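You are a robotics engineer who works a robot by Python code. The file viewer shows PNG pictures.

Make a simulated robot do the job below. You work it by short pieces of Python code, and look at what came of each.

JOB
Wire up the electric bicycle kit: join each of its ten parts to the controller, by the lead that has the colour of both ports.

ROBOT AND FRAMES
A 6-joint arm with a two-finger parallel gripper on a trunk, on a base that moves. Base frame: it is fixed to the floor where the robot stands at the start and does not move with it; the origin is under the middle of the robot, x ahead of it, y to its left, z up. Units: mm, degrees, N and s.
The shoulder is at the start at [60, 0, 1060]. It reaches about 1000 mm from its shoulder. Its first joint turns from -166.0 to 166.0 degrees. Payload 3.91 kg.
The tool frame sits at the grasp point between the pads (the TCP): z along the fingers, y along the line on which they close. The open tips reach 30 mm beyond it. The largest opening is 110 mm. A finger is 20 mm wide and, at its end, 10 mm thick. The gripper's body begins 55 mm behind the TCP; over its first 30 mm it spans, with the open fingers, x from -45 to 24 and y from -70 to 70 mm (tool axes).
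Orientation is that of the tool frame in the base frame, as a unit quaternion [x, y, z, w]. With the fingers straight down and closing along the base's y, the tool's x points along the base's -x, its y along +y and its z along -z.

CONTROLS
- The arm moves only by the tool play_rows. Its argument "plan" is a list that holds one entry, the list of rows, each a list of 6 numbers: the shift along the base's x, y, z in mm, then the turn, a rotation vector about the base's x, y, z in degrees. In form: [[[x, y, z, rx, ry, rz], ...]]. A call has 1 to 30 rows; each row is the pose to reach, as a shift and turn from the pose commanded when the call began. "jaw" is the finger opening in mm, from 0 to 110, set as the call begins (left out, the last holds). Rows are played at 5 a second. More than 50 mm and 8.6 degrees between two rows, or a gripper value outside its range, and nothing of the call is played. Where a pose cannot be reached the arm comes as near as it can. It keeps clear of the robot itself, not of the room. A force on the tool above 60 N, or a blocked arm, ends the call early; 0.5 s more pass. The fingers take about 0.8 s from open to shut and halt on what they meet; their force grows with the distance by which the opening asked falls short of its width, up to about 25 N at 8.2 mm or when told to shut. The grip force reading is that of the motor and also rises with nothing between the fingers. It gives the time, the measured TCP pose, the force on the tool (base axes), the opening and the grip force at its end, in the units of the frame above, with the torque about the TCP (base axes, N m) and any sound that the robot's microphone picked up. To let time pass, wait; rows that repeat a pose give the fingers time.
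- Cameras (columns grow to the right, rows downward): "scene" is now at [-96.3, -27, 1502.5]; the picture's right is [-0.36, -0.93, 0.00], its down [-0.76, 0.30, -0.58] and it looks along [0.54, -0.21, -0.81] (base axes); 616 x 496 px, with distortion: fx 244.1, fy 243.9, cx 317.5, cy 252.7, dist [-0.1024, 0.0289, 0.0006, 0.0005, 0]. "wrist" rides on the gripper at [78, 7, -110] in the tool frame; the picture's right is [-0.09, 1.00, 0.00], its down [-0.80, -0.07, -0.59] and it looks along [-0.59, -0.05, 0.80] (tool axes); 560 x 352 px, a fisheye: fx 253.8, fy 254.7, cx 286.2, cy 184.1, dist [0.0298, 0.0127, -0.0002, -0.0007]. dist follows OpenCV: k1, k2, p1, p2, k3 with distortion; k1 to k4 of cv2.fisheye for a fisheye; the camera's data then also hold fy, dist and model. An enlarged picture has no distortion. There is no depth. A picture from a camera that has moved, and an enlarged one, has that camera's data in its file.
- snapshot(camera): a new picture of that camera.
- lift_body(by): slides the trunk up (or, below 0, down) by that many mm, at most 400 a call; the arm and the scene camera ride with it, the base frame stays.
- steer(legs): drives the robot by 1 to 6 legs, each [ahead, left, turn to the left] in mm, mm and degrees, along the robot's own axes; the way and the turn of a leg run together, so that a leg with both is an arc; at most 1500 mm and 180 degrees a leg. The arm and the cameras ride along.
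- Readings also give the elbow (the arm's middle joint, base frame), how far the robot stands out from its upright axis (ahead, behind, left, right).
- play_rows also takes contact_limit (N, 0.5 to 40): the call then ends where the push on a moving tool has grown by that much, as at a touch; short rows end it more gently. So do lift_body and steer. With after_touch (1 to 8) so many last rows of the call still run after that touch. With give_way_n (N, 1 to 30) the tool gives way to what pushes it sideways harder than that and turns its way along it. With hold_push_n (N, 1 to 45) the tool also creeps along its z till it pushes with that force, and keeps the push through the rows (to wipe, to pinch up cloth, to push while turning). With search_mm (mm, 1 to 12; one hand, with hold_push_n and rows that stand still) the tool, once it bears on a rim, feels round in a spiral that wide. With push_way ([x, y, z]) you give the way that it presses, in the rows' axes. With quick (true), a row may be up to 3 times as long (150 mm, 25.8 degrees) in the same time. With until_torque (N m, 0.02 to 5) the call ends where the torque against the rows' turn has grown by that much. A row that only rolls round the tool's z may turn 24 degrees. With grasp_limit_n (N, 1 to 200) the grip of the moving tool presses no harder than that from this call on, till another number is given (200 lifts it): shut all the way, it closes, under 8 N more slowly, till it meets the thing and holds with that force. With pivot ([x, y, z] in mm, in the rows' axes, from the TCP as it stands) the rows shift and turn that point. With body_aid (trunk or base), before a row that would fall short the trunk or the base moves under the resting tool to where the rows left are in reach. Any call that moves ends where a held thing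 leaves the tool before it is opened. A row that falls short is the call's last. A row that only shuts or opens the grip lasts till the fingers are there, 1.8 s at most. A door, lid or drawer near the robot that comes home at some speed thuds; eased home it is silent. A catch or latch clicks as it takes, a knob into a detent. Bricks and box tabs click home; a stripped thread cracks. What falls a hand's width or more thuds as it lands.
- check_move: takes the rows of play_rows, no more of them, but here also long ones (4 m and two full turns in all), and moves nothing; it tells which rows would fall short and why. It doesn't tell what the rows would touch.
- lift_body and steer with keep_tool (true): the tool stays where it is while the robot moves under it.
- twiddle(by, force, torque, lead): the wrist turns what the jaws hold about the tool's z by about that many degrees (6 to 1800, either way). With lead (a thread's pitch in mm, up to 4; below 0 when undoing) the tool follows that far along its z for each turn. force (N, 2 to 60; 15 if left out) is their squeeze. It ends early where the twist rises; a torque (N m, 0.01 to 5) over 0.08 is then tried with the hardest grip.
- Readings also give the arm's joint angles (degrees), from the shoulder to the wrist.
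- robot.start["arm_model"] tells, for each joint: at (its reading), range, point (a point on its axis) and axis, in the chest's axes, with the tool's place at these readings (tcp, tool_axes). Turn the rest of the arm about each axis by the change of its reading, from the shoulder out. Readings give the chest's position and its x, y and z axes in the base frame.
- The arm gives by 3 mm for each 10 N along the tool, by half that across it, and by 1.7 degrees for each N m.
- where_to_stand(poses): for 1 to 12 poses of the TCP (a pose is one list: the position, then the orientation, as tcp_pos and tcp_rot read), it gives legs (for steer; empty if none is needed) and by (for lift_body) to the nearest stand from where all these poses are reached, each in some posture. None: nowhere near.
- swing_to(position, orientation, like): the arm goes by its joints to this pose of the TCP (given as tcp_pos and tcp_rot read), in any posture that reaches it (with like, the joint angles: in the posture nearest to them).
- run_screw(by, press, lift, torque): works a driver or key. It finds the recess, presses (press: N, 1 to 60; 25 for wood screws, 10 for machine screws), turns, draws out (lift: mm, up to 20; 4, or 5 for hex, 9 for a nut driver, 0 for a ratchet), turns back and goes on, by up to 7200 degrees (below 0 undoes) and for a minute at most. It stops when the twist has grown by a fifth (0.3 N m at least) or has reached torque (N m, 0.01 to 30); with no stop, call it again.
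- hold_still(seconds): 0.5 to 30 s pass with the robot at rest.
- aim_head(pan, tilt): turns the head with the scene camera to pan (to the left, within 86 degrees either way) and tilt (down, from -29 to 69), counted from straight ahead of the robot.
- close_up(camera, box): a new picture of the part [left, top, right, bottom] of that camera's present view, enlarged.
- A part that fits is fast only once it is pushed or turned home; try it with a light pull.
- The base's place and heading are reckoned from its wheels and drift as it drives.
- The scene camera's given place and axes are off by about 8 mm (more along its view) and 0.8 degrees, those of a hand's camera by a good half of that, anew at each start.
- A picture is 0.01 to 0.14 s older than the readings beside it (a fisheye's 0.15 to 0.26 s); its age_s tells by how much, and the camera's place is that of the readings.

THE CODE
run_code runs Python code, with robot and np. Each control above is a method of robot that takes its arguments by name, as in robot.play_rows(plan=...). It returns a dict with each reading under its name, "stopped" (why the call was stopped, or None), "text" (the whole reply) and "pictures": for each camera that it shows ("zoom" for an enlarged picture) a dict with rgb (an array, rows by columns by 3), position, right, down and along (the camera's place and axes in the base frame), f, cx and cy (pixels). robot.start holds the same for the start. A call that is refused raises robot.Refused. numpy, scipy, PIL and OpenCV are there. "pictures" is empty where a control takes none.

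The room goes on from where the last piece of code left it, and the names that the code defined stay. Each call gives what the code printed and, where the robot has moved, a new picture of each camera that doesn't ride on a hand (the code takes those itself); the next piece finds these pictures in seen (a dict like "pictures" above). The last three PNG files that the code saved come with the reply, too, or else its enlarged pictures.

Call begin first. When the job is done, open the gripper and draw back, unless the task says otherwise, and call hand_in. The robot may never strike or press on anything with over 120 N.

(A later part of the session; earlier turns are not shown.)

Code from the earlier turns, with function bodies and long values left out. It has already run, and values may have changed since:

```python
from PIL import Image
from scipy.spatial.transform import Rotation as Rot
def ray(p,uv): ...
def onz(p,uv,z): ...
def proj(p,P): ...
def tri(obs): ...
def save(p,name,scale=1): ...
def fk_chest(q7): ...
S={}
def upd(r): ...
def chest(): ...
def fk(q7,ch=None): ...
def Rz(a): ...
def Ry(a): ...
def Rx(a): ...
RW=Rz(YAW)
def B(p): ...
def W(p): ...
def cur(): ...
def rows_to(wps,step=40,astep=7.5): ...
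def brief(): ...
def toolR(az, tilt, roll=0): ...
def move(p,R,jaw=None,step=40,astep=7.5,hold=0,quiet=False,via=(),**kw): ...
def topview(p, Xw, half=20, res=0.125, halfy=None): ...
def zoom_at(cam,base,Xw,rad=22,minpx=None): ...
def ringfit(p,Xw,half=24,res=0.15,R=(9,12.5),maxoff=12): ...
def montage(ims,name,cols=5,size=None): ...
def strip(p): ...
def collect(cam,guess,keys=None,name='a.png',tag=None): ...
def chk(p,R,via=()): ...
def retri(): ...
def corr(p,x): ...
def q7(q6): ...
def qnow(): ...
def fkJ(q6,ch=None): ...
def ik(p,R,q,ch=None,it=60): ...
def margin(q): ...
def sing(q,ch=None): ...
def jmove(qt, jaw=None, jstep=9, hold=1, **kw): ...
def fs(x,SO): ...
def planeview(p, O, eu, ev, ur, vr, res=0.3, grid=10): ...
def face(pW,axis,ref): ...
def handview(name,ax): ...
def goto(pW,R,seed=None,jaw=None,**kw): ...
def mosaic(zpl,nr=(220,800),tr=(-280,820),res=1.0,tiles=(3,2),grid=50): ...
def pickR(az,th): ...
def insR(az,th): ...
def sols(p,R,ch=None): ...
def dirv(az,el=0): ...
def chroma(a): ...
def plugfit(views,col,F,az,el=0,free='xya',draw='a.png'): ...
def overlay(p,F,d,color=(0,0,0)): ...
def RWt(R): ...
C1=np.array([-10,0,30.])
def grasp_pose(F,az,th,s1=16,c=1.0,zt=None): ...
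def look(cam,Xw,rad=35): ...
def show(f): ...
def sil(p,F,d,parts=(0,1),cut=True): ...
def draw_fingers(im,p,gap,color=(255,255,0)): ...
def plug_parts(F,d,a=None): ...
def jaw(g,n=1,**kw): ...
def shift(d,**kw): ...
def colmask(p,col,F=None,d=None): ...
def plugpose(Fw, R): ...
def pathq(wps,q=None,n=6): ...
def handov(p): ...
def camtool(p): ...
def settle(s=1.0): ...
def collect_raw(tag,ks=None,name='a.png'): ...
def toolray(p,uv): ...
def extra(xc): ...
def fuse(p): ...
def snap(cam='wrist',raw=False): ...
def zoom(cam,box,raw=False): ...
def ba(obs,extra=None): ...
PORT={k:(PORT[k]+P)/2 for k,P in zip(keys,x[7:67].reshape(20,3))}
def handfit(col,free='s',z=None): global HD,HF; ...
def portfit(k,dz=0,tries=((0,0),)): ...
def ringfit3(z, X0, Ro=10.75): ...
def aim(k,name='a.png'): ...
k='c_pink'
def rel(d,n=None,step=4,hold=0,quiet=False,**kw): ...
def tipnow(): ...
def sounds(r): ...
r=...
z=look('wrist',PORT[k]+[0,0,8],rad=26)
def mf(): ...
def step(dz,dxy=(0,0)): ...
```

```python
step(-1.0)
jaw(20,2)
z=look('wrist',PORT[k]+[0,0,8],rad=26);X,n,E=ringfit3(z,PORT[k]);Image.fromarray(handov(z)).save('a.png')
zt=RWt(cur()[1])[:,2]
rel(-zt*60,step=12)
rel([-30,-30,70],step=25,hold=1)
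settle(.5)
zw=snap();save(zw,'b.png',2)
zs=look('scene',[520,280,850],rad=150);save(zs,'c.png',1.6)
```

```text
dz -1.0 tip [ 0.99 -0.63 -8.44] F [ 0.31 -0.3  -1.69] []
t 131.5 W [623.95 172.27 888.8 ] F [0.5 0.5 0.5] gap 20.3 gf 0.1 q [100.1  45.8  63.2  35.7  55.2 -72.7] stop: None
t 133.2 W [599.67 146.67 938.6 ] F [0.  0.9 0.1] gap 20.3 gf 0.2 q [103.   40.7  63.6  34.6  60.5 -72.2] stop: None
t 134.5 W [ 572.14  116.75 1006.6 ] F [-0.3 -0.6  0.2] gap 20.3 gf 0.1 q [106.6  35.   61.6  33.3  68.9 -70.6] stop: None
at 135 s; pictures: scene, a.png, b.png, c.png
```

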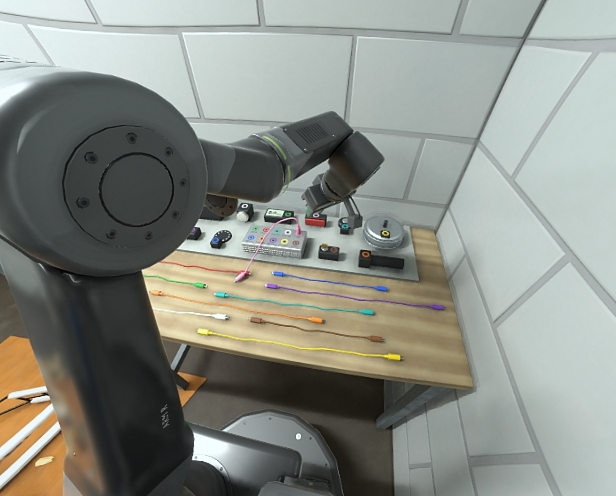

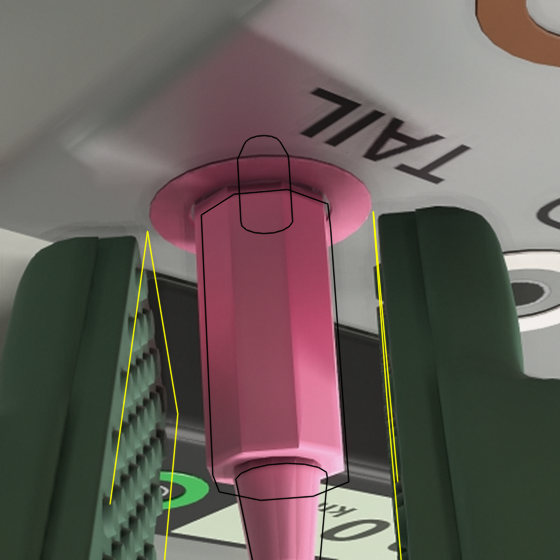

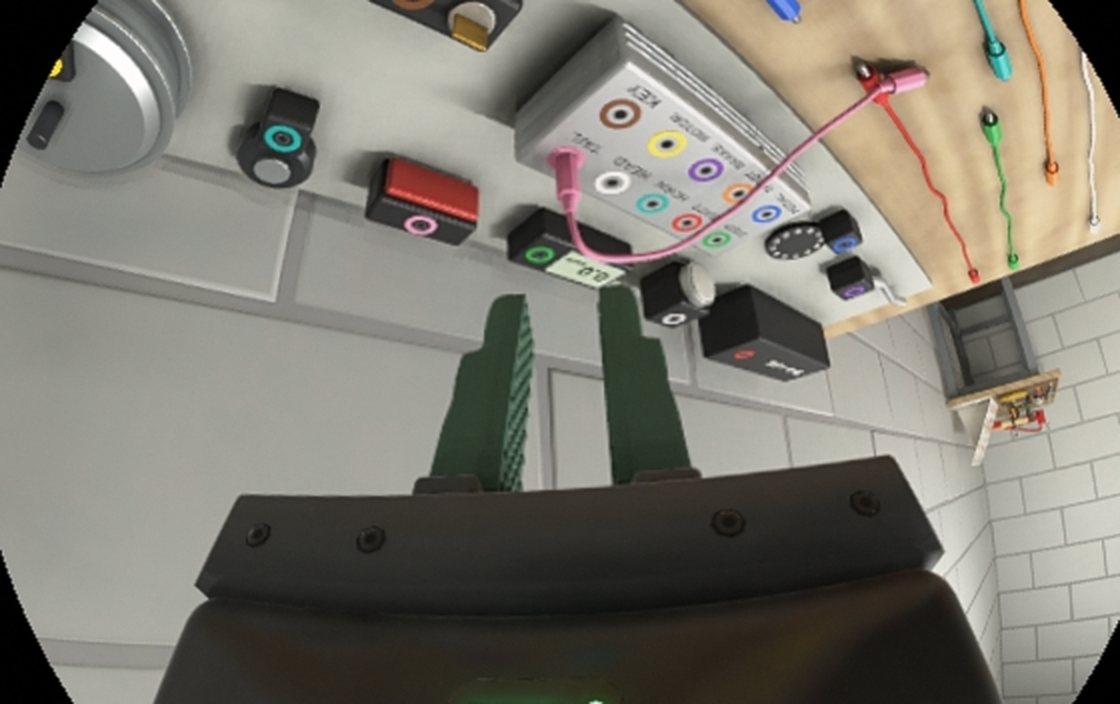

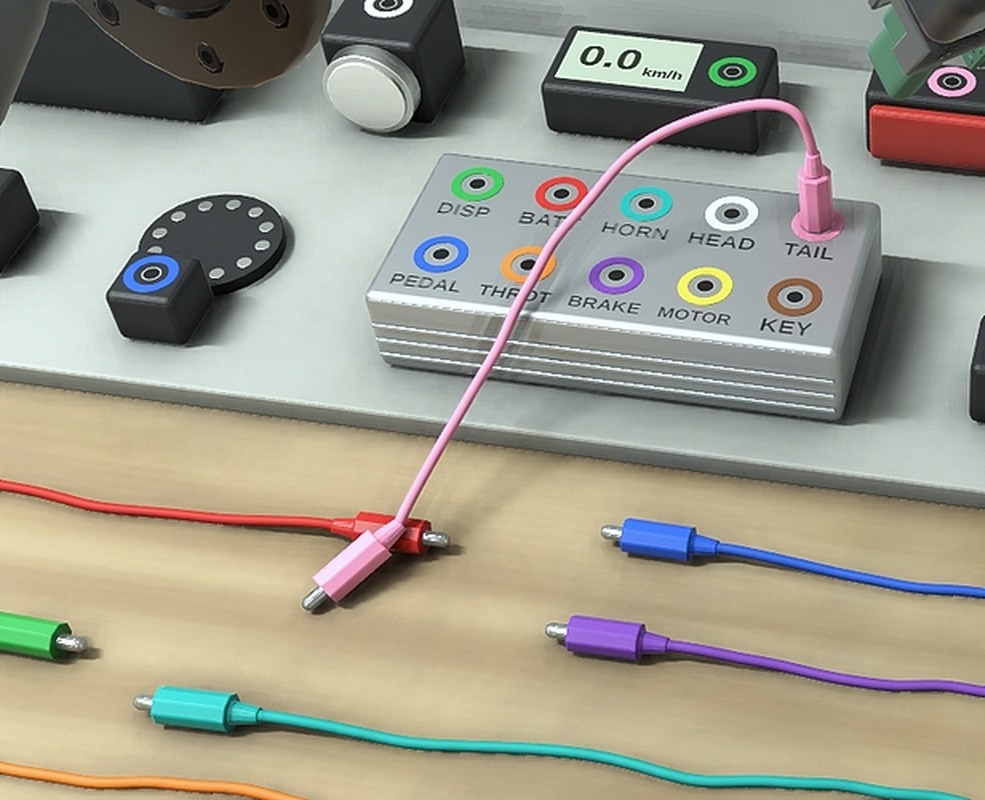

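```python
def manual(views,tips,rears):
    T,r1=tri(list(zip(views,tips)));Q,r2=tri(list(zip(views,rears)));T=W(T);Q=W(Q);d=T-Q;L=np.linalg.norm(d);d/=L
    print('len',L,r1,r2);return T-d*9.5,np.degrees(np.arctan2(d[1],d[0])),np.degrees(np.arcsin(d[2]))
F0,az0,el0=manual([zs,zw],[np.array([305,609])/1.6,np.array([931,73])/2],[np.array([402,524])/1.6,np.array([878,89])/2]);print(F0,az0,el0)
c=F0-dirv(az0,el0)*13
v1=look('scene',c,rad=45);v2=look('wrist',c,rad=45)
f=plugfit([v1,v2],'pink',F0,az0,el0,free='xyzae');show(f)
```

```text
len 45.73400480260395 [0.2 0.2] [0.37 0.37]
[455.13 331.69 804.88] 146.12459921155067 -14.34300700572657
{'F': array([456.52, 333.15, 803.8 ]), 'az': 142.2, 'el': -17.34, 'score': 0.43}
at 135 s; pictures: a.png
```

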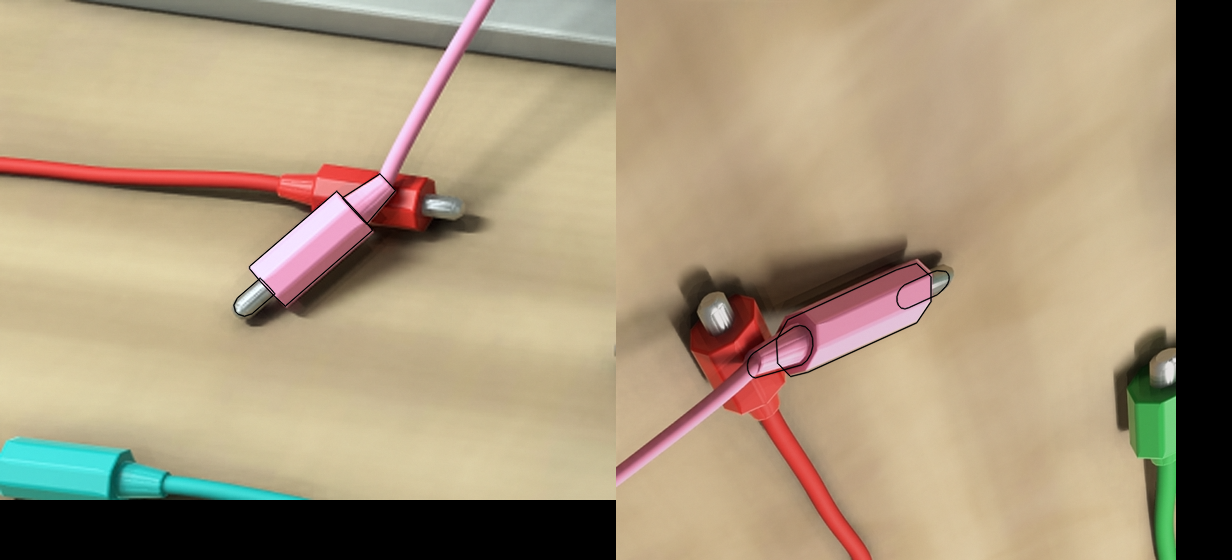

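```python
def grasp_pose(F,az,el,th,s1=None,h=-4.8,roll=0):
    d=dirv(az,el);l=np.cross([0,0,1.],d);l/=np.linalg.norm(l);up=np.cross(d,l)
    up=Rot.from_rotvec(d*np.radians(roll)).apply(up)
    t=np.radians(th);z=d*np.cos(t)-up*np.sin(t);x=d*np.sin(t)+up*np.cos(t)
    Rw=np.array([x,np.cross(z,x),z]).T
    if s1 is None: s1=20*np.sin(t)+4.7
    return np.array(F,float)-d*s1+up*h-Rw@C1,RW@Rw
def box(x,y,z): return np.array([[a,b,c] for a in x for b in y for c in z],float)
def handpts(g=20):
    return np.r_[box((-10,10),(-g/2-11,g/2+11),(30,)),box((-23,23),(-56,56),(-55,-103)),box((-45,),(-25,25),(-60,-96)),box((72,102),(-8,22),(-110,-140))]
def lowest(p,R): P=W(p+handpts()@R.T);return P[P[:,2].argmin()],P[:,0].max()
def showpath(qa,qb,n=7):
    for s_ in np.linspace(0,1,n):
        q=qa+(qb-qa)*s_;p,R,J,pts=fkJ(q);print(q.round(0),'tcp',W(p).round(0),'low',lowest(p,R)[0].round(0),'maxn',round(lowest(p,R)[1]),'wrist',W(pts[-1]).round(0),'sing',round(sing(q)))
F=f['F'].copy();F[2]=805.5;PG=dict(F=F,az=f['az'],el=f['el'])
p,R=grasp_pose(F,f['az'],f['el'],40,h=-3.8,roll=0)
print(RWt(R))
for roll in (10,-10):
    p_,R_=grasp_pose(F,f['az'],f['el'],40,h=-3.8,roll=roll);print(roll,p_+np.array([[-10,y,30] for y in (-21,-10,10,21)])@RWt(R_).T)
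qg,ok=ik(B(p),R,[85,55,65,20,95,30]);print(qg,ok)
ph=p-RWt(R)[:,2]*40+[0,0,100]
qh,ok=ik(B(ph),R,qg);print(qh,ok)
showpath(qnow(),qh)
```

```text
[[-0.67  0.61 -0.43]
 [ 0.52  0.79  0.33]
 [ 0.54 -0.   -0.84]]
10 [[456.7  305.99 810.64]
 [463.79 314.21 808.82]
 [476.68 329.14 805.5 ]
 [483.77 337.35 803.68]]
-10 [[459.23 305.7  803.68]
 [465.42 314.61 805.5 ]
 [476.67 330.81 808.82]
 [482.86 339.72 810.64]]
[83.51 49.73 66.81 21.77 88.33 38.09] True
[ 84.92  42.95  55.44  22.02 105.68  43.63] True
[107.  35.  62.  33.  69. -71.] tcp [ 572.  118. 1008.] low [594. 110. 978.] maxn 605 wrist [ 518.   63. 1119.] sing 110
[103.  36.  61.  31.  75. -52.] tcp [565. 157. 997.] low [577. 150. 961.] maxn 599 wrist [ 528.   95. 1111.] sing 111
[ 99.  38.  60.  30.  81. -33.] tcp [554. 192. 987.] low [556. 186. 950.] maxn 597 wrist [ 537.  128. 1105.] sing 112
[ 96.  39.  59.  28.  87. -13.] tcp [541. 225. 980.] low [532. 219. 943.] maxn 589 wrist [ 543.  161. 1099.] sing 113
[92. 40. 57. 26. 93.  6.] tcp [526. 254. 975.] low [527. 248. 937.] maxn 590 wrist [ 548.  194. 1094.] sing 115
[ 89.  42.  56.  24. 100.  25.] tcp [510. 280. 972.] low [500. 271. 936.] maxn 588 wrist [ 550.  227. 1089.] sing 117
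[ 85.  43.  55.  22. 106.  44.] tcp [494. 304. 971.] low [501. 326. 941.] maxn 587 wrist [ 551.  260. 1085.] sing 119
at 135 s; pictures: none, as the robot has not moved
```

```python
p,R=grasp_pose(F,f['az'],f['el'],40,h=-3.8,roll=-10)
rel([0,0,30],step=30)
qh,ok=ik(B(p-RWt(R)[:,2]*40+[0,0,125]),R,qg);print(qh,ok)
jmove(qh,jaw=21)
move(p-RWt(R)[:,2]*35,R,hold=1);settle(.5)
v2=look('wrist',c,rad=35);v1=look('scene',c,rad=45)
f=plugfit([v1,v2],'pink',F,f['az'],f['el'],free='xyzae');show(f)
zs=look('scene',[520,280,850],rad=150);save(zs,'c.png',1.6)
```

```text
t 135.6 W [ 569.41  116.34 1036.  ] F [0.  0.3 0.2] gap 20.3 gf 0.1 q [106.6  33.7  59.   32.5  72.2 -68.3] stop: None
[ 87.45  39.55  56.8   26.42 104.46  35.79] True
t 138.6 W [486.35 298.65 995.6 ] F [ 0.5 -0.2  0.7] gap 20.3 gf 0.1 q [ 87.3  39.5  56.7  26.4 104.7  36.2] stop: None
t 139.9 W [487.7  299.17 865.8 ] F [-0.6 -0.5  0.7] gap 20.3 gf 0.1 q [87.3 47.4 65.4 25.6 89.7 28.8] stop: None
{'F': array([454.28, 331.23, 806.44]), 'az': 143.2, 'el': -17.77, 'score': 0.64}
at 140 s; pictures: scene, a.png, c.png
```

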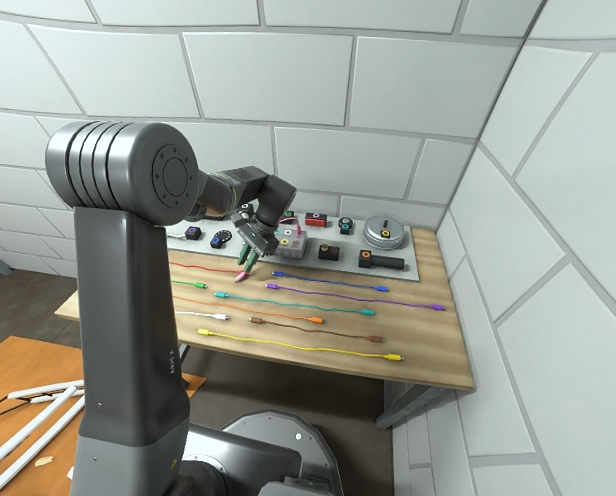

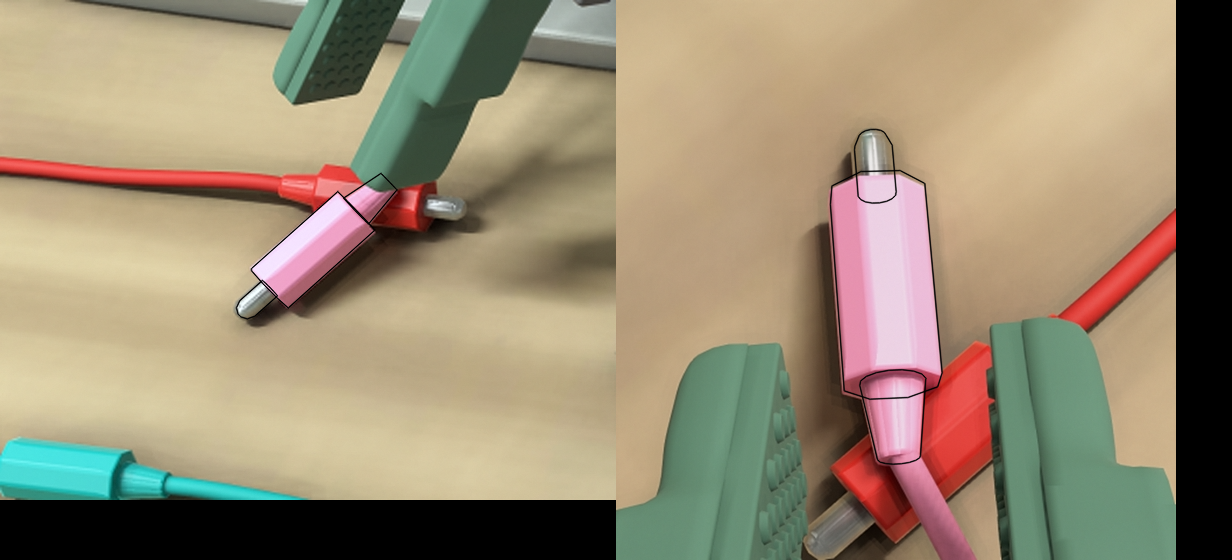

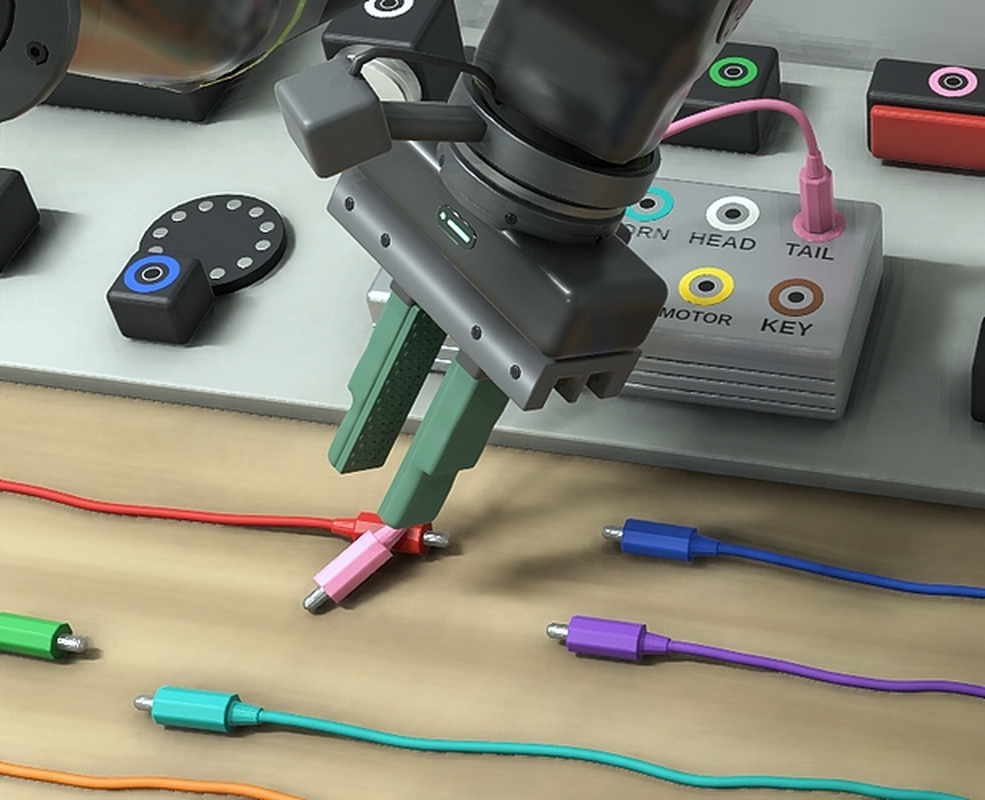

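```python
p,R=grasp_pose(f['F'],f['az'],f['el'],40,h=-4.2,roll=-10)
move(p-RWt(R)[:,2]*16,R,hold=1)
r=move(p,R,step=2,contact_limit=3,hold=1);settle(.5)
v2=look('wrist',c,rad=30);pt,Rt=v2['tcp']
f2=plugfit([v2],'pink',f['F'],f['az'],f['el'],free='xya',draw=None);show(f2)
print('in hand',Rt.T@(B(f2['F'])-pt),Rt.T@B(dirv(f2['az'],f2['el'])),'planned',R.T@(B(f['F'])-B(p)))
v1=look('scene',c,rad=45)
montage([draw_fingers(f2['ims'][0],v2,21),draw_fingers(overlay(v1,f['F'],dirv(f['az'],f['el'])),v1,21)],'a.png')
```

```text
t 141.1 W [478.43 305.29 852.  ] F [0.5 1.2 0.9] gap 20.3 gf 0.1 q [86.5 47.5 67.8 25.5 87.2 27.1] stop: None
t 143.3 W [471.84 312.96 838.2 ] F [-1.2 -0.6  0.1] gap 20.3 gf 0.1 q [85.7 48.  69.5 25.8 84.9 27.1] stop: None
{'F': array([453.96, 330.9 , 806.44]), 'az': 143.27, 'el': -17.77, 'score': 0.59}
in hand [ 3.89 -0.07 40.37] [ 0.64 -0.    0.77] planned [ 4.5   0.   40.75]
at 144 s; pictures: scene, a.png
```

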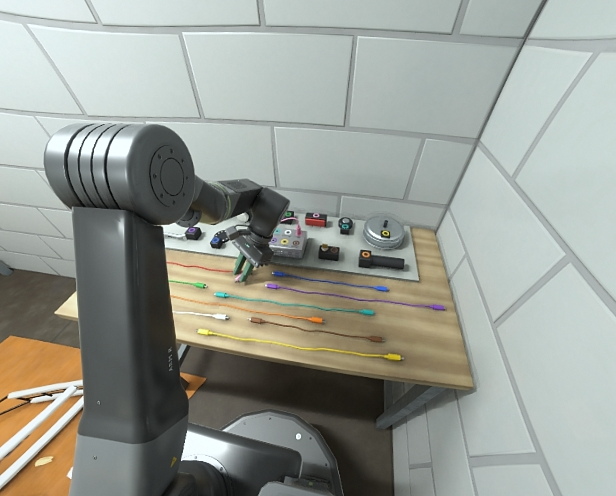

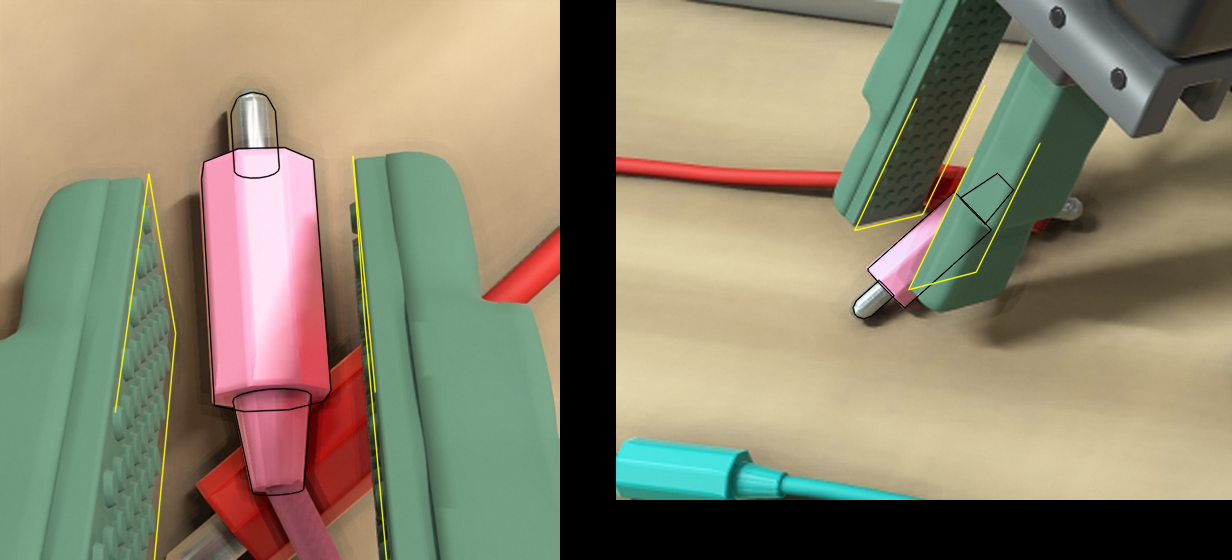

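```python
HF=Rt.T@(B(f2['F'])-pt);HF[1]=0;HD=Rt.T@B(dirv(f2['az'],f2['el']));HD[1]=0;HD/=np.linalg.norm(HD)
jaw(0,3)
rel([6,-5,35],step=8,hold=1);settle(.5)
xx,(F_,d_),z=handfit('pink','sy');print(xx,F_)
print(handfit('pink','syh',z)[0],handfit('pink','syhe',z)[0])
HF=np.array([F_[0],0,F_[2]])
v1=look('scene',W(cur()[0]+cur()[1]@HF),rad=45)
montage([handov(z),handov(v1)],'a.png')
TH=np.degrees(np.arctan2(HD[0],HD[2]));print(TH)
plan=[([480,290,880],-20),([490,200,900],0),([540,95,905],25),([640,55,905],45),([725,115,895],50),(PORT['p_pink']+[0,0,30],50)]
for o in pathq([(plugpose(P,insR(a,TH)),insR(a,TH)) for P,a in plan],n=3): print(o)
```

```text
t 145.0 W [471.48 312.97 838.6 ] F [0.4 0.2 1.3] gap 11.2 gf 24.9 q [85.7 48.  69.5 25.9 85.  27.1] stop: None
t 146.5 W [478.3  306.85 874.5 ] F [ 0.   0.1 -0.8] gap 11.1 gf 25.0 q [86.2 45.8 66.9 25.5 89.5 28.8] stop: None
[-0.5  -0.09] [ 3.57 -0.09 39.99]
[ 3.37 -0.88 -9.62] [ 3.23 -0.89 -8.27  1.77]
39.94214124368825
(array([80., 35., 81., 12., 66., 31.]), True, 116, 49)
(array([ 73.,  27.,  97., -10.,  41.,  47.]), True, 70, 55)
(array([ 72.,  24., 116., -75.,  24., 104.]), True, 31, 36)
(array([ 80.,  22., 117., -78.,  15.,  96.]), True, 19, 35)
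(array([ 86.,  21., 117., -66.,   7.,  74.]), True, 9, 35)
(array([ 87.,  20., 108.,  -7.,  12.,   8.]), True, 20, 44)
(array([ 97.,  22.,  98.,  26.,  23., -37.]), True, 40, 54)
(array([105.,  26.,  90.,  37.,  35., -58.]), True, 60, 59)
(array([111.,  31.,  81.,  41.,  46., -70.]), True, 79, 53)
(array([112.,  36.,  72.,  41.,  53., -75.]), True, 93, 52)
(array([113.,  42.,  62.,  40.,  61., -78.]), True, 104, 51)
(array([114.,  49.,  51.,  40.,  70., -80.]), True, 102, 45)
(array([111.,  51.,  46.,  39.,  71., -78.]), True, 98, 44)
(array([109.,  55.,  40.,  39.,  72., -76.]), True, 93, 38)
(array([107.,  58.,  34.,  38.,  74., -74.]), True, 86, 32)
(array([105.,  59.,  34.,  38.,  73., -73.]), True, 86, 32)
(array([104.,  60.,  33.,  38.,  72., -72.]), True, 85, 31)
(array([103.,  60.,  33.,  38.,  71., -71.]), True, 84, 31)
at 147 s; pictures: scene, a.png
```

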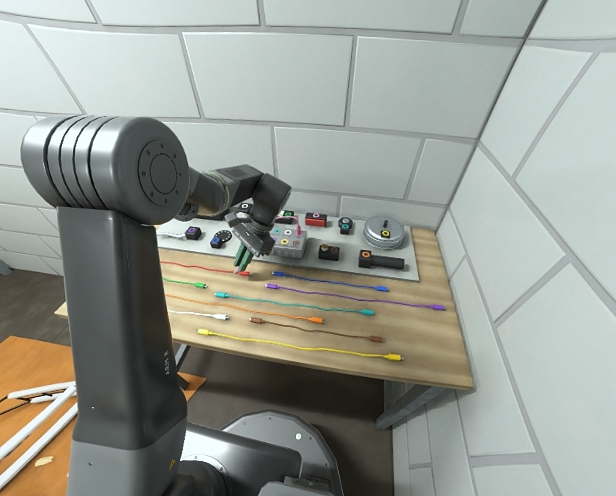

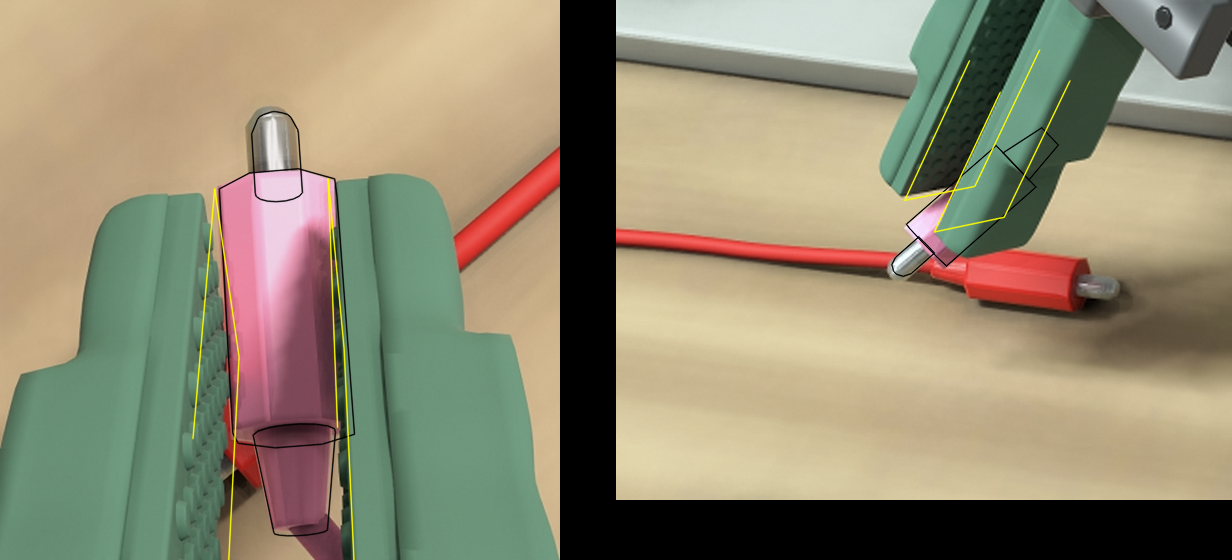

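```python
def jpath(qs,jaw=None,jstep=9,step=35,hold=1,**kw):
    qs=[np.array(q,float) for q in qs];seq=[];qa=qnow()
    for qt in qs:
        n=max(1,int(np.ceil(np.abs(qt-qa).max()/jstep)))
        while True:
            Q=[qa+(qt-qa)*i/n for i in range(n+1)];ps=[fkJ(q)[:2] for q in Q]
            if max(np.linalg.norm(a[0]-b[0]) for a,b in zip(ps,ps[1:]))<step and max(np.degrees(Rot.from_matrix(a[1]@b[1].T).magnitude()) for a,b in zip(ps,ps[1:]))<7.3: break
            n+=1
        seq+=Q[1:];qa=qt
    seq+=[seq[-1]]*hold
    while seq:
        part,seq=seq[:30],seq[30:];pm,Rm=fkJ(qnow())[:2]
        rows=[[float(v) for v in np.r_[p-pm,Rot.from_matrix(R@Rm.T).as_rotvec(degrees=True)]] for p,R in [fkJ(q)[:2] for q in part]]
        if jaw is not None: kw['jaw']=jaw
        r=upd(robot.play_rows(plan=[rows],**kw));brief()
        if r['stopped'] or np.abs(qnow()-part[-1]).max()>6 or 'out of reach' in r['text']:
            print(r['text']);raise RuntimeError('path fell short')
    return r
def solve(wps,q=None,verbose=True):
    q=qnow() if q is None else q;out=[]
    for p,R in wps:
        best=None
        for seed in (q,np.r_[q[:3],0,60,q[5]+q[3]]):
            qq,ok=ik(B(p),R,seed,it=80)
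            if ok and qq[4]>0 and margin(qq)>1 and (best is None or np.abs(qq-q).max()<np.abs(best-q).max()): best=qq
        assert best is not None,('no ik',p,qq)
        if verbose:
            mids=[q+(best-q)*s_ for s_ in np.linspace(0,1,9)]
            print(best.round(0),'sing',round(min(sing(m) for m in mids)),'lowz',round(min(lowest(*fkJ(m)[:2])[0][2] for m in mids)),'maxn',round(max(lowest(*fkJ(m)[:2])[1] for m in mids)))
        q=best;out.append(q)
    return out
def carry(plan): return solve([(plugpose(P,insR(a,t)),insR(a,t)) for P,a,t in plan])
k='p_pink'
qs=carry([([490,270,890],-20,0),([515,170,905],10,18),([560,80,910],35,30),([650,55,910],45,TH),([725,115,895],50,TH),(PORT[k]+[0,0,26],50,TH)])
jpath(qs[:3],step=25)
zs=look('scene',[580,180,880],rad=150);save(zs,'b.png',1.3)
zw=snap();save(zw,'c.png',2)
```

```text
[80. 33. 78. -0. 69. 29.] sing 111 lowz 841 maxn 565
[ 93.  28.  84.   5.  51. -16.] sing 88 lowz 900 maxn 544
[110.  36.  69.  29.  59. -67.] sing 88 lowz 910 maxn 578
[113.  49.  48.  39.  71. -79.] sing 100 lowz 914 maxn 668
[107.  58.  34.  38.  74. -74.] sing 86 lowz 899 maxn 744
[103.  60.  33.  38.  71. -72.] sing 85 lowz 878 maxn 765
t 150.9 W [546.03  68.13 944.3 ] F [ 0.   0.5 -1.1] gap 11.1 gf 25.1 q [109.7  36.2  69.4  28.9  59.1 -66.8] stop: None
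at 151 s; pictures: scene, b.png, c.png
```

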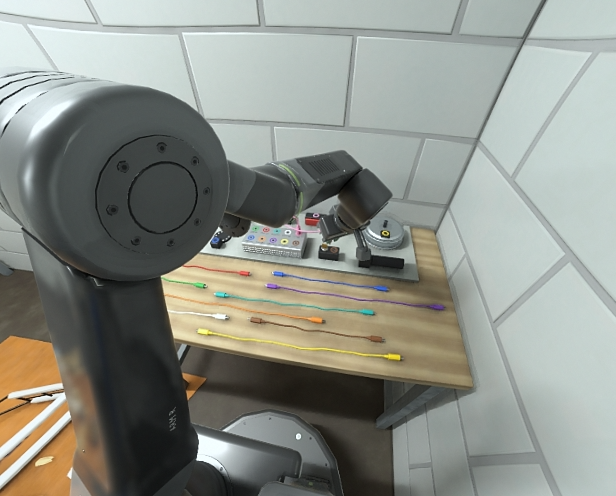

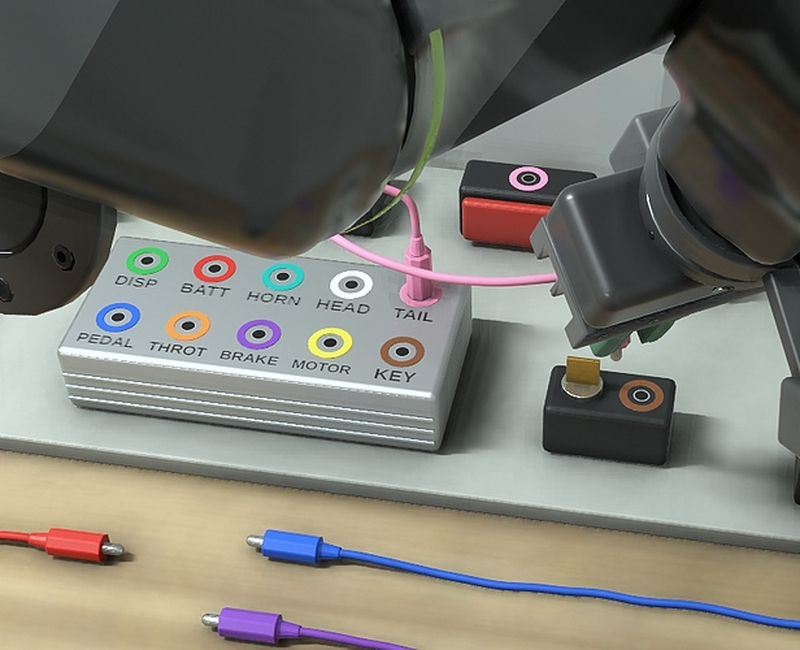

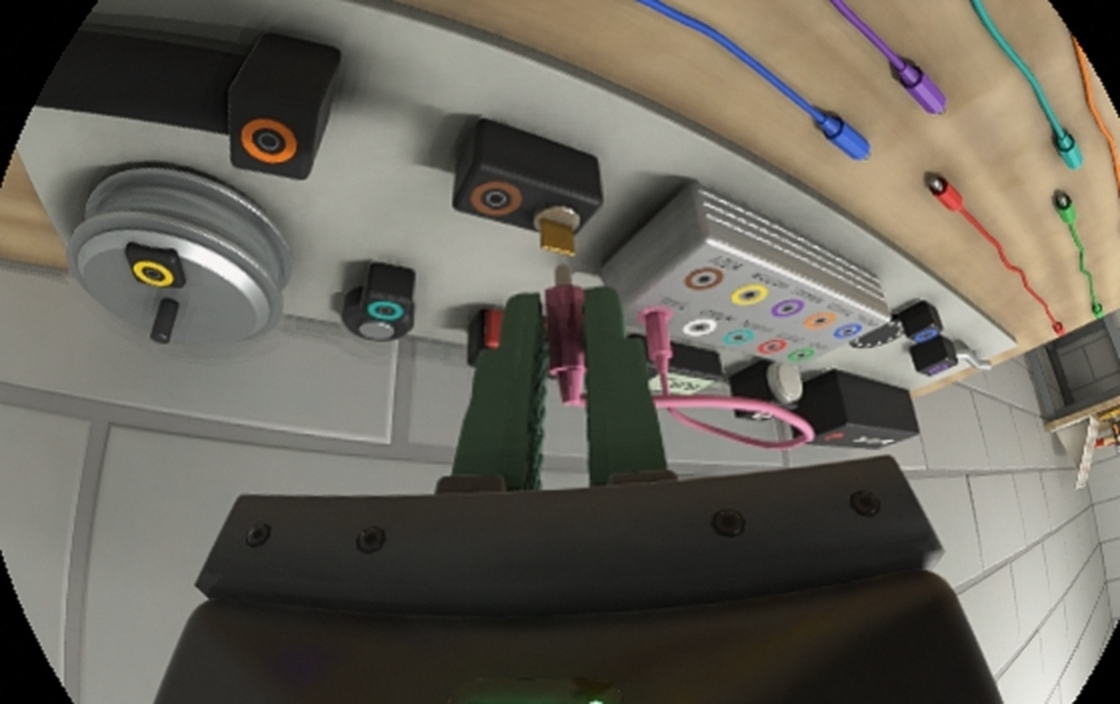

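```python
def top(): p,R=cur();return W(p+R@(HF-HD*36))
RT=PORT['c_pink']+[0,0,36.5]
qs=carry([([600,20,930],40,35),([680,-15,945],45,TH)])
jpath(qs,step=20);print(np.linalg.norm(top()-RT));settle(.5)
zw=snap();save(zw,'c.png',2)
zs=look('scene',[640,120,900],rad=150);save(zs,'b.png',1.3)
```

```text
[116.  44.  54.  34.  70. -75.] sing 104 lowz 915 maxn 618
[117.  57.  28.  38.  83. -74.] sing 80 lowz 934 maxn 698
t 153.3 W [662.18 -30.29 977.6 ] F [-0.7 -0.7 -0.3] gap 11.1 gf 25.0 q [117.3  56.9  28.6  38.2  82.7 -74.1] stop: None
224.48969397355006
at 154 s; pictures: scene, c.png, b.png
```

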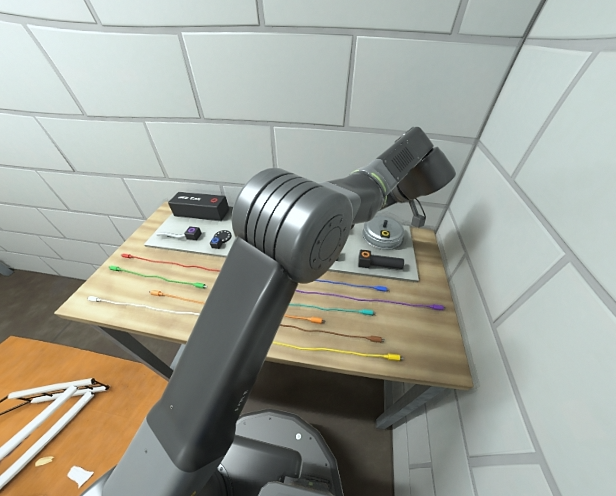

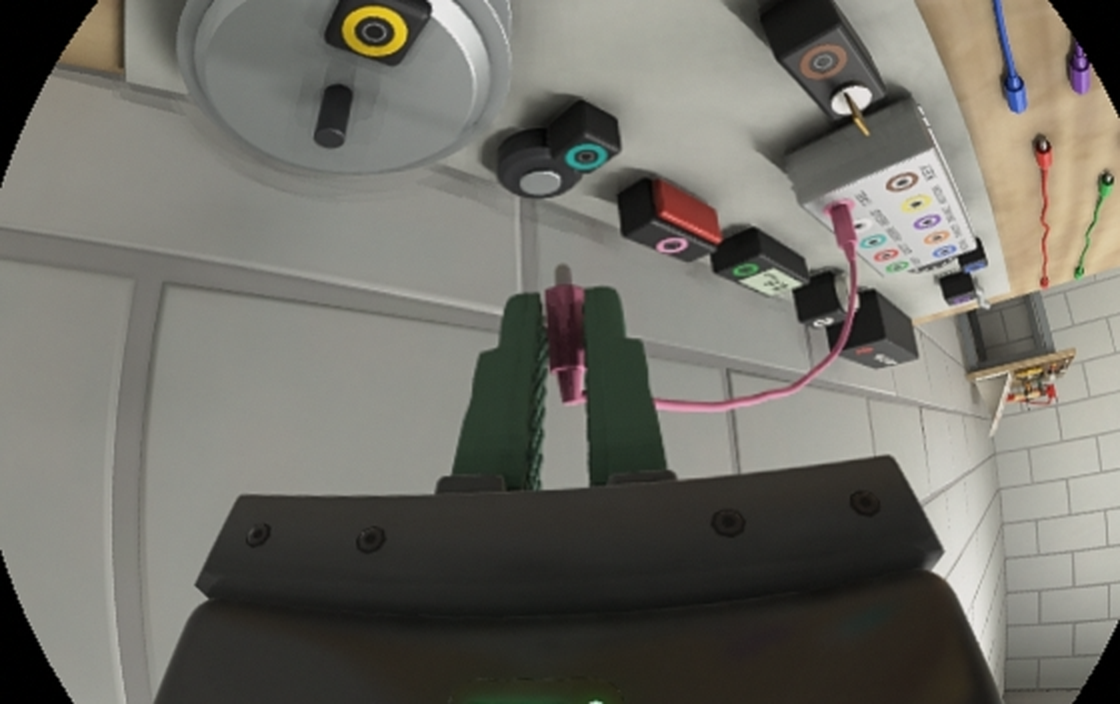

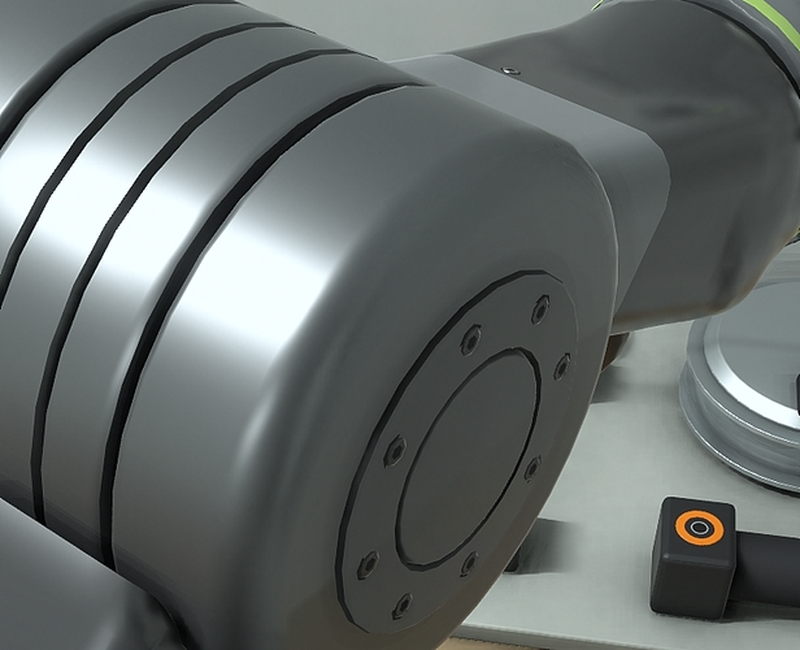

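```python
qs=carry([([675,65,895],45,TH),([720,100,885],50,TH)])
jpath(qs,step=20);settle(.5)
zw=snap();save(zw,'c.png',2)
Rv=insR(50,TH);move(plugpose(PORT[k]+[0,0,22],Rv),Rv,step=15,hold=2);settle(.5)
X,tip,z=aim(k)
zw=snap();save(zw,'b.png',2)
```

```text
[111.  53.  45.  39.  70. -77.] sing 80 lowz 899 maxn 699
[108.  59.  35.  38.  74. -75.] sing 87 lowz 889 maxn 739
t 155.8 W [703.6   82.56 917.4 ] F [-0.2  0.1  0. ] gap 11.1 gf 25.4 q [107.8  58.8  34.5  38.6  73.8 -75.5] stop: None
t 157.9 W [731.5  133.22 903.6 ] F [-0.3 -0.2 -0.4] gap 11.1 gf 24.9 q [102.9  60.7  33.   37.4  70.3 -71.8] stop: None
port: plane [-0.88 -1.06  0.  ] 3d [ 0.   -0.17 -0.68] n 120 | tip-port3d [-0.73  0.92 13.69] tip-map [-0.72  0.74 13.01] axis [ 0. -0. -1.]
at 158 s; pictures: scene, c.png, a.png, b.png
```

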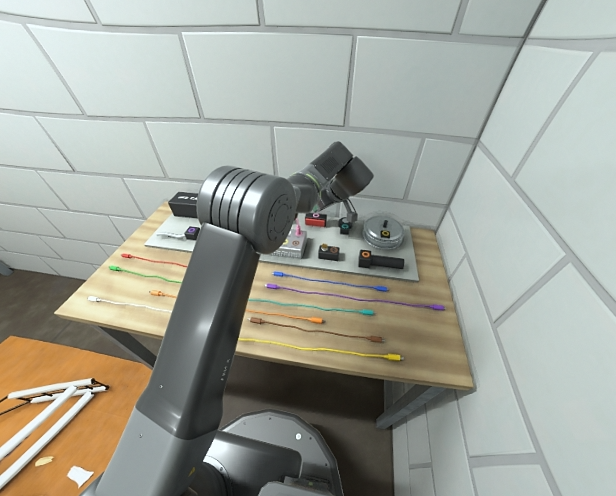

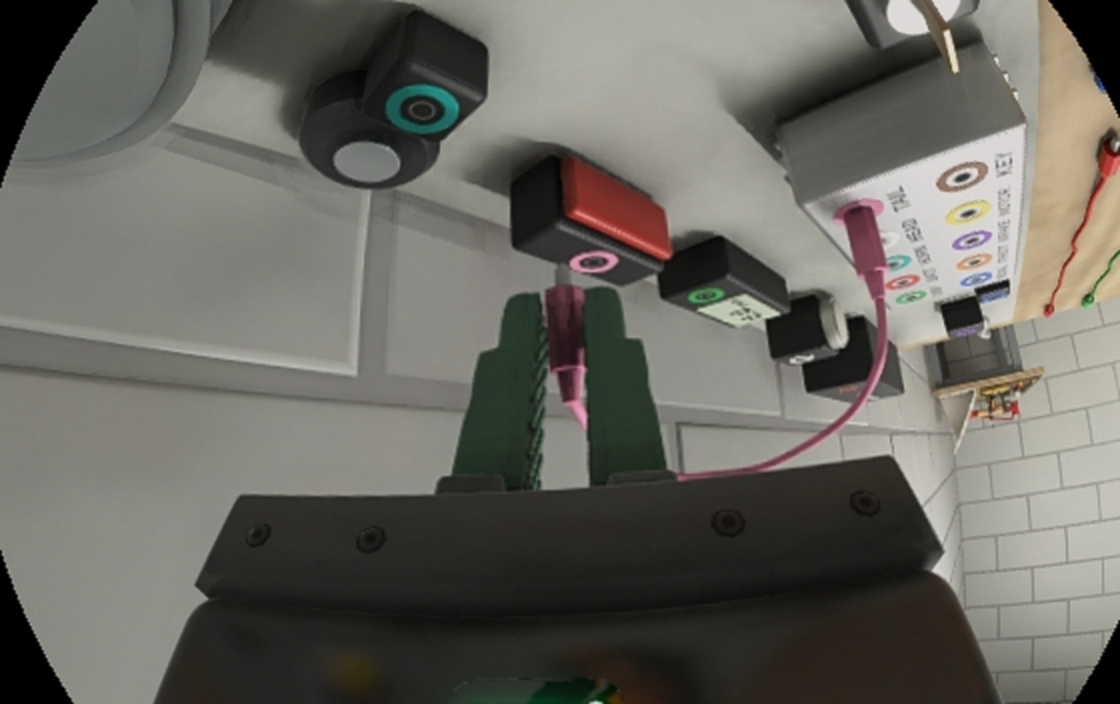

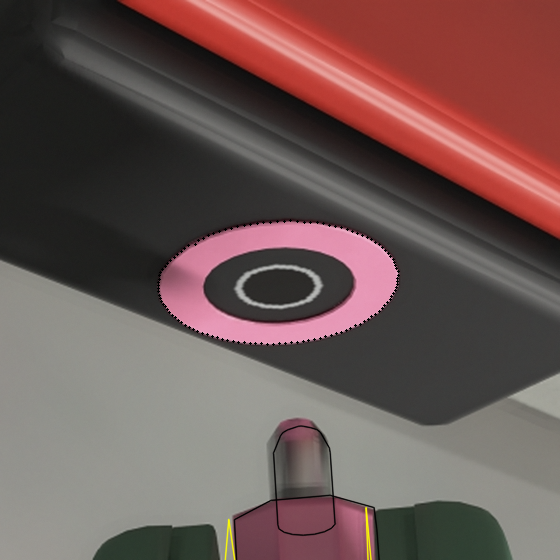

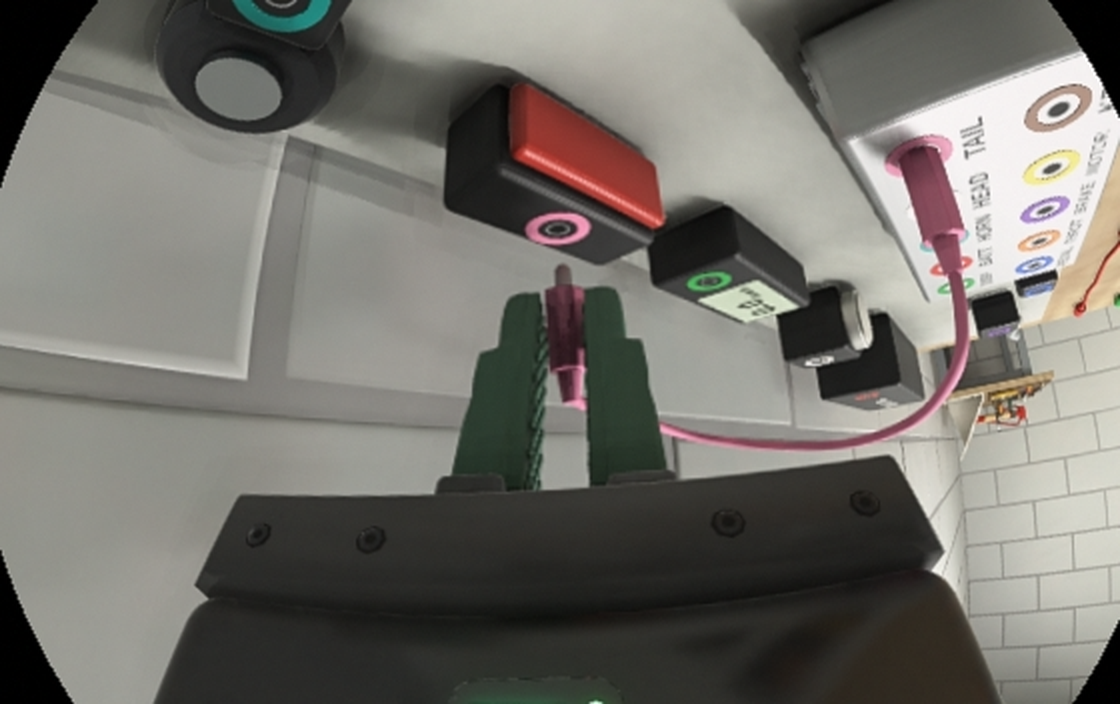

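```python
BIAS=1.0
def viewdir():
    v=RWt(cur()[1])[:,2].copy();v[2]=0;return v/np.linalg.norm(v)
def align(k,bias=None,name='a.png'):
    b=BIAS if bias is None else bias
    X,tip,z=aim(k,None);d=X-tip-viewdir()*b
    assert np.linalg.norm(d[:2])<6,d
    if d[2]<-6:
        rel(d+[0,0,4],hold=2,quiet=True);settle(.5)
        X,tip,z=aim(k,None);d=X-tip-viewdir()*b
    assert np.linalg.norm(d[:2])<3,d
    rel([d[0],d[1],min(0,d[2]+2.5)],hold=2,quiet=True)
    return z
def depth(k):
    z=look('wrist',PORT[k]+[0,0,8],rad=26);pt,R=z['tcp']
    return W(pt+R@(HF+HD*9))-PORT[k],z
def touch(k):
    r=rel([0,0,-12],step=1,contact_limit=6,quiet=True) if False else upd(robot.play_rows(plan=[[[0,0,-i,0,0,0] for i in range(1,13)]],contact_limit=6))
    settle(.5);d,z=depth(k);print('touch: tip',d,'F',mf(),'stopped' if r['stopped'] else 'no stop',sounds(r));return d,z
def press(k):
    snapd=False;globals()['k']=k
    r=step(-4)
    for i in range(10):
        snapd|=any('snap' in s_ for s_ in sounds(r))
        if (snapd and mf()[2]>11) or mf()[2]>21 or np.linalg.norm(mf()[:2])>9: break
        r=step(-1.6)
    snapd|=any('snap' in s_ for s_ in sounds(r))
    return snapd
def pulltest():
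    z0=tipnow()[2]
    step(max(0.5,mf()[2]*.45))
    for i in range(6):
        if mf()[2]<-2.6 or tipnow()[2]>z0+2.5: break
        step(1.0 if mf()[2]<3 else 2)
    ok=mf()[2]<-2.6 and tipnow()[2]<z0+2
    step(-1.0);print('holds' if ok else 'DOES NOT HOLD');return ok
def insert(k,bias=None):
    z0=align(k,bias);d,z=touch(k);ims=[handov(z0),handov(z)];ok=False
    if d[2]<-2.2:
        if press(k): ok=pulltest()
        d,z=depth(k);print('final tip',d);ims.append(handov(z))
    montage(ims,'a.png');return ok
ok=insert(k)
```

```text
port: plane [-0.88 -1.06  0.  ] 3d [-0.   -0.18 -0.68] n 120 | tip-port3d [-0.72  0.92 13.69] tip-map [-0.72  0.74 13.01] axis [ 0. -0. -1.]
port: plane [ 0.74 -0.59  0.  ] 3d [ 0.96 -0.36 -0.15] n 110 | tip-port3d [-0.58 -1.44  3.6 ] tip-map [ 0.38 -1.81  3.44] axis [ 0.   -0.01 -1.  ]
touch: tip [-0.61 -0.97 -2.34] F [ 0.39  0.24 -0.37] stopped []
  dz -4 tip [-0.11 -1.53 -2.53] F [-1.64  0.37  6.9 ] []
  dz -1.6 tip [-0.22  0.39 -3.77] F [-0.44  0.75  8.79] []
  dz -1.6 tip [ 0.48  1.23 -3.67] F [-0.58  0.81 10.53] []
  dz -1.6 tip [ 0.5   1.09 -4.17] F [-0.7   1.2  12.04] []
  dz -1.6 tip [-0.18 -0.23 -7.41] F [-1.31 -0.24  9.24] ['heard: snap']
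  dz -1.6 tip [-0.12 -0.3  -7.77] F [-1.89  0.76 11.48] []
  dz 5.2 tip [-0.22 -0.31 -7.82] F [-0.24  0.86  2.87] []
  dz 1.0 tip [-0.22 -0.31 -7.78] F [-2.51  0.28  1.99] []
  dz 1.0 tip [-0.07 -0.29 -7.72] F [-0.14  0.43 -0.57] []
  dz 1.0 tip [-0.38 -0.36 -7.71] F [-2.39 -0.16 -3.01] []
  dz -1.0 tip [-0.11 -0.5  -7.72] F [-0.63  0.11 -1.19] []
holds
final tip [ 0.05 -0.32 -7.9 ]
at 176 s; pictures: scene, a.png
```

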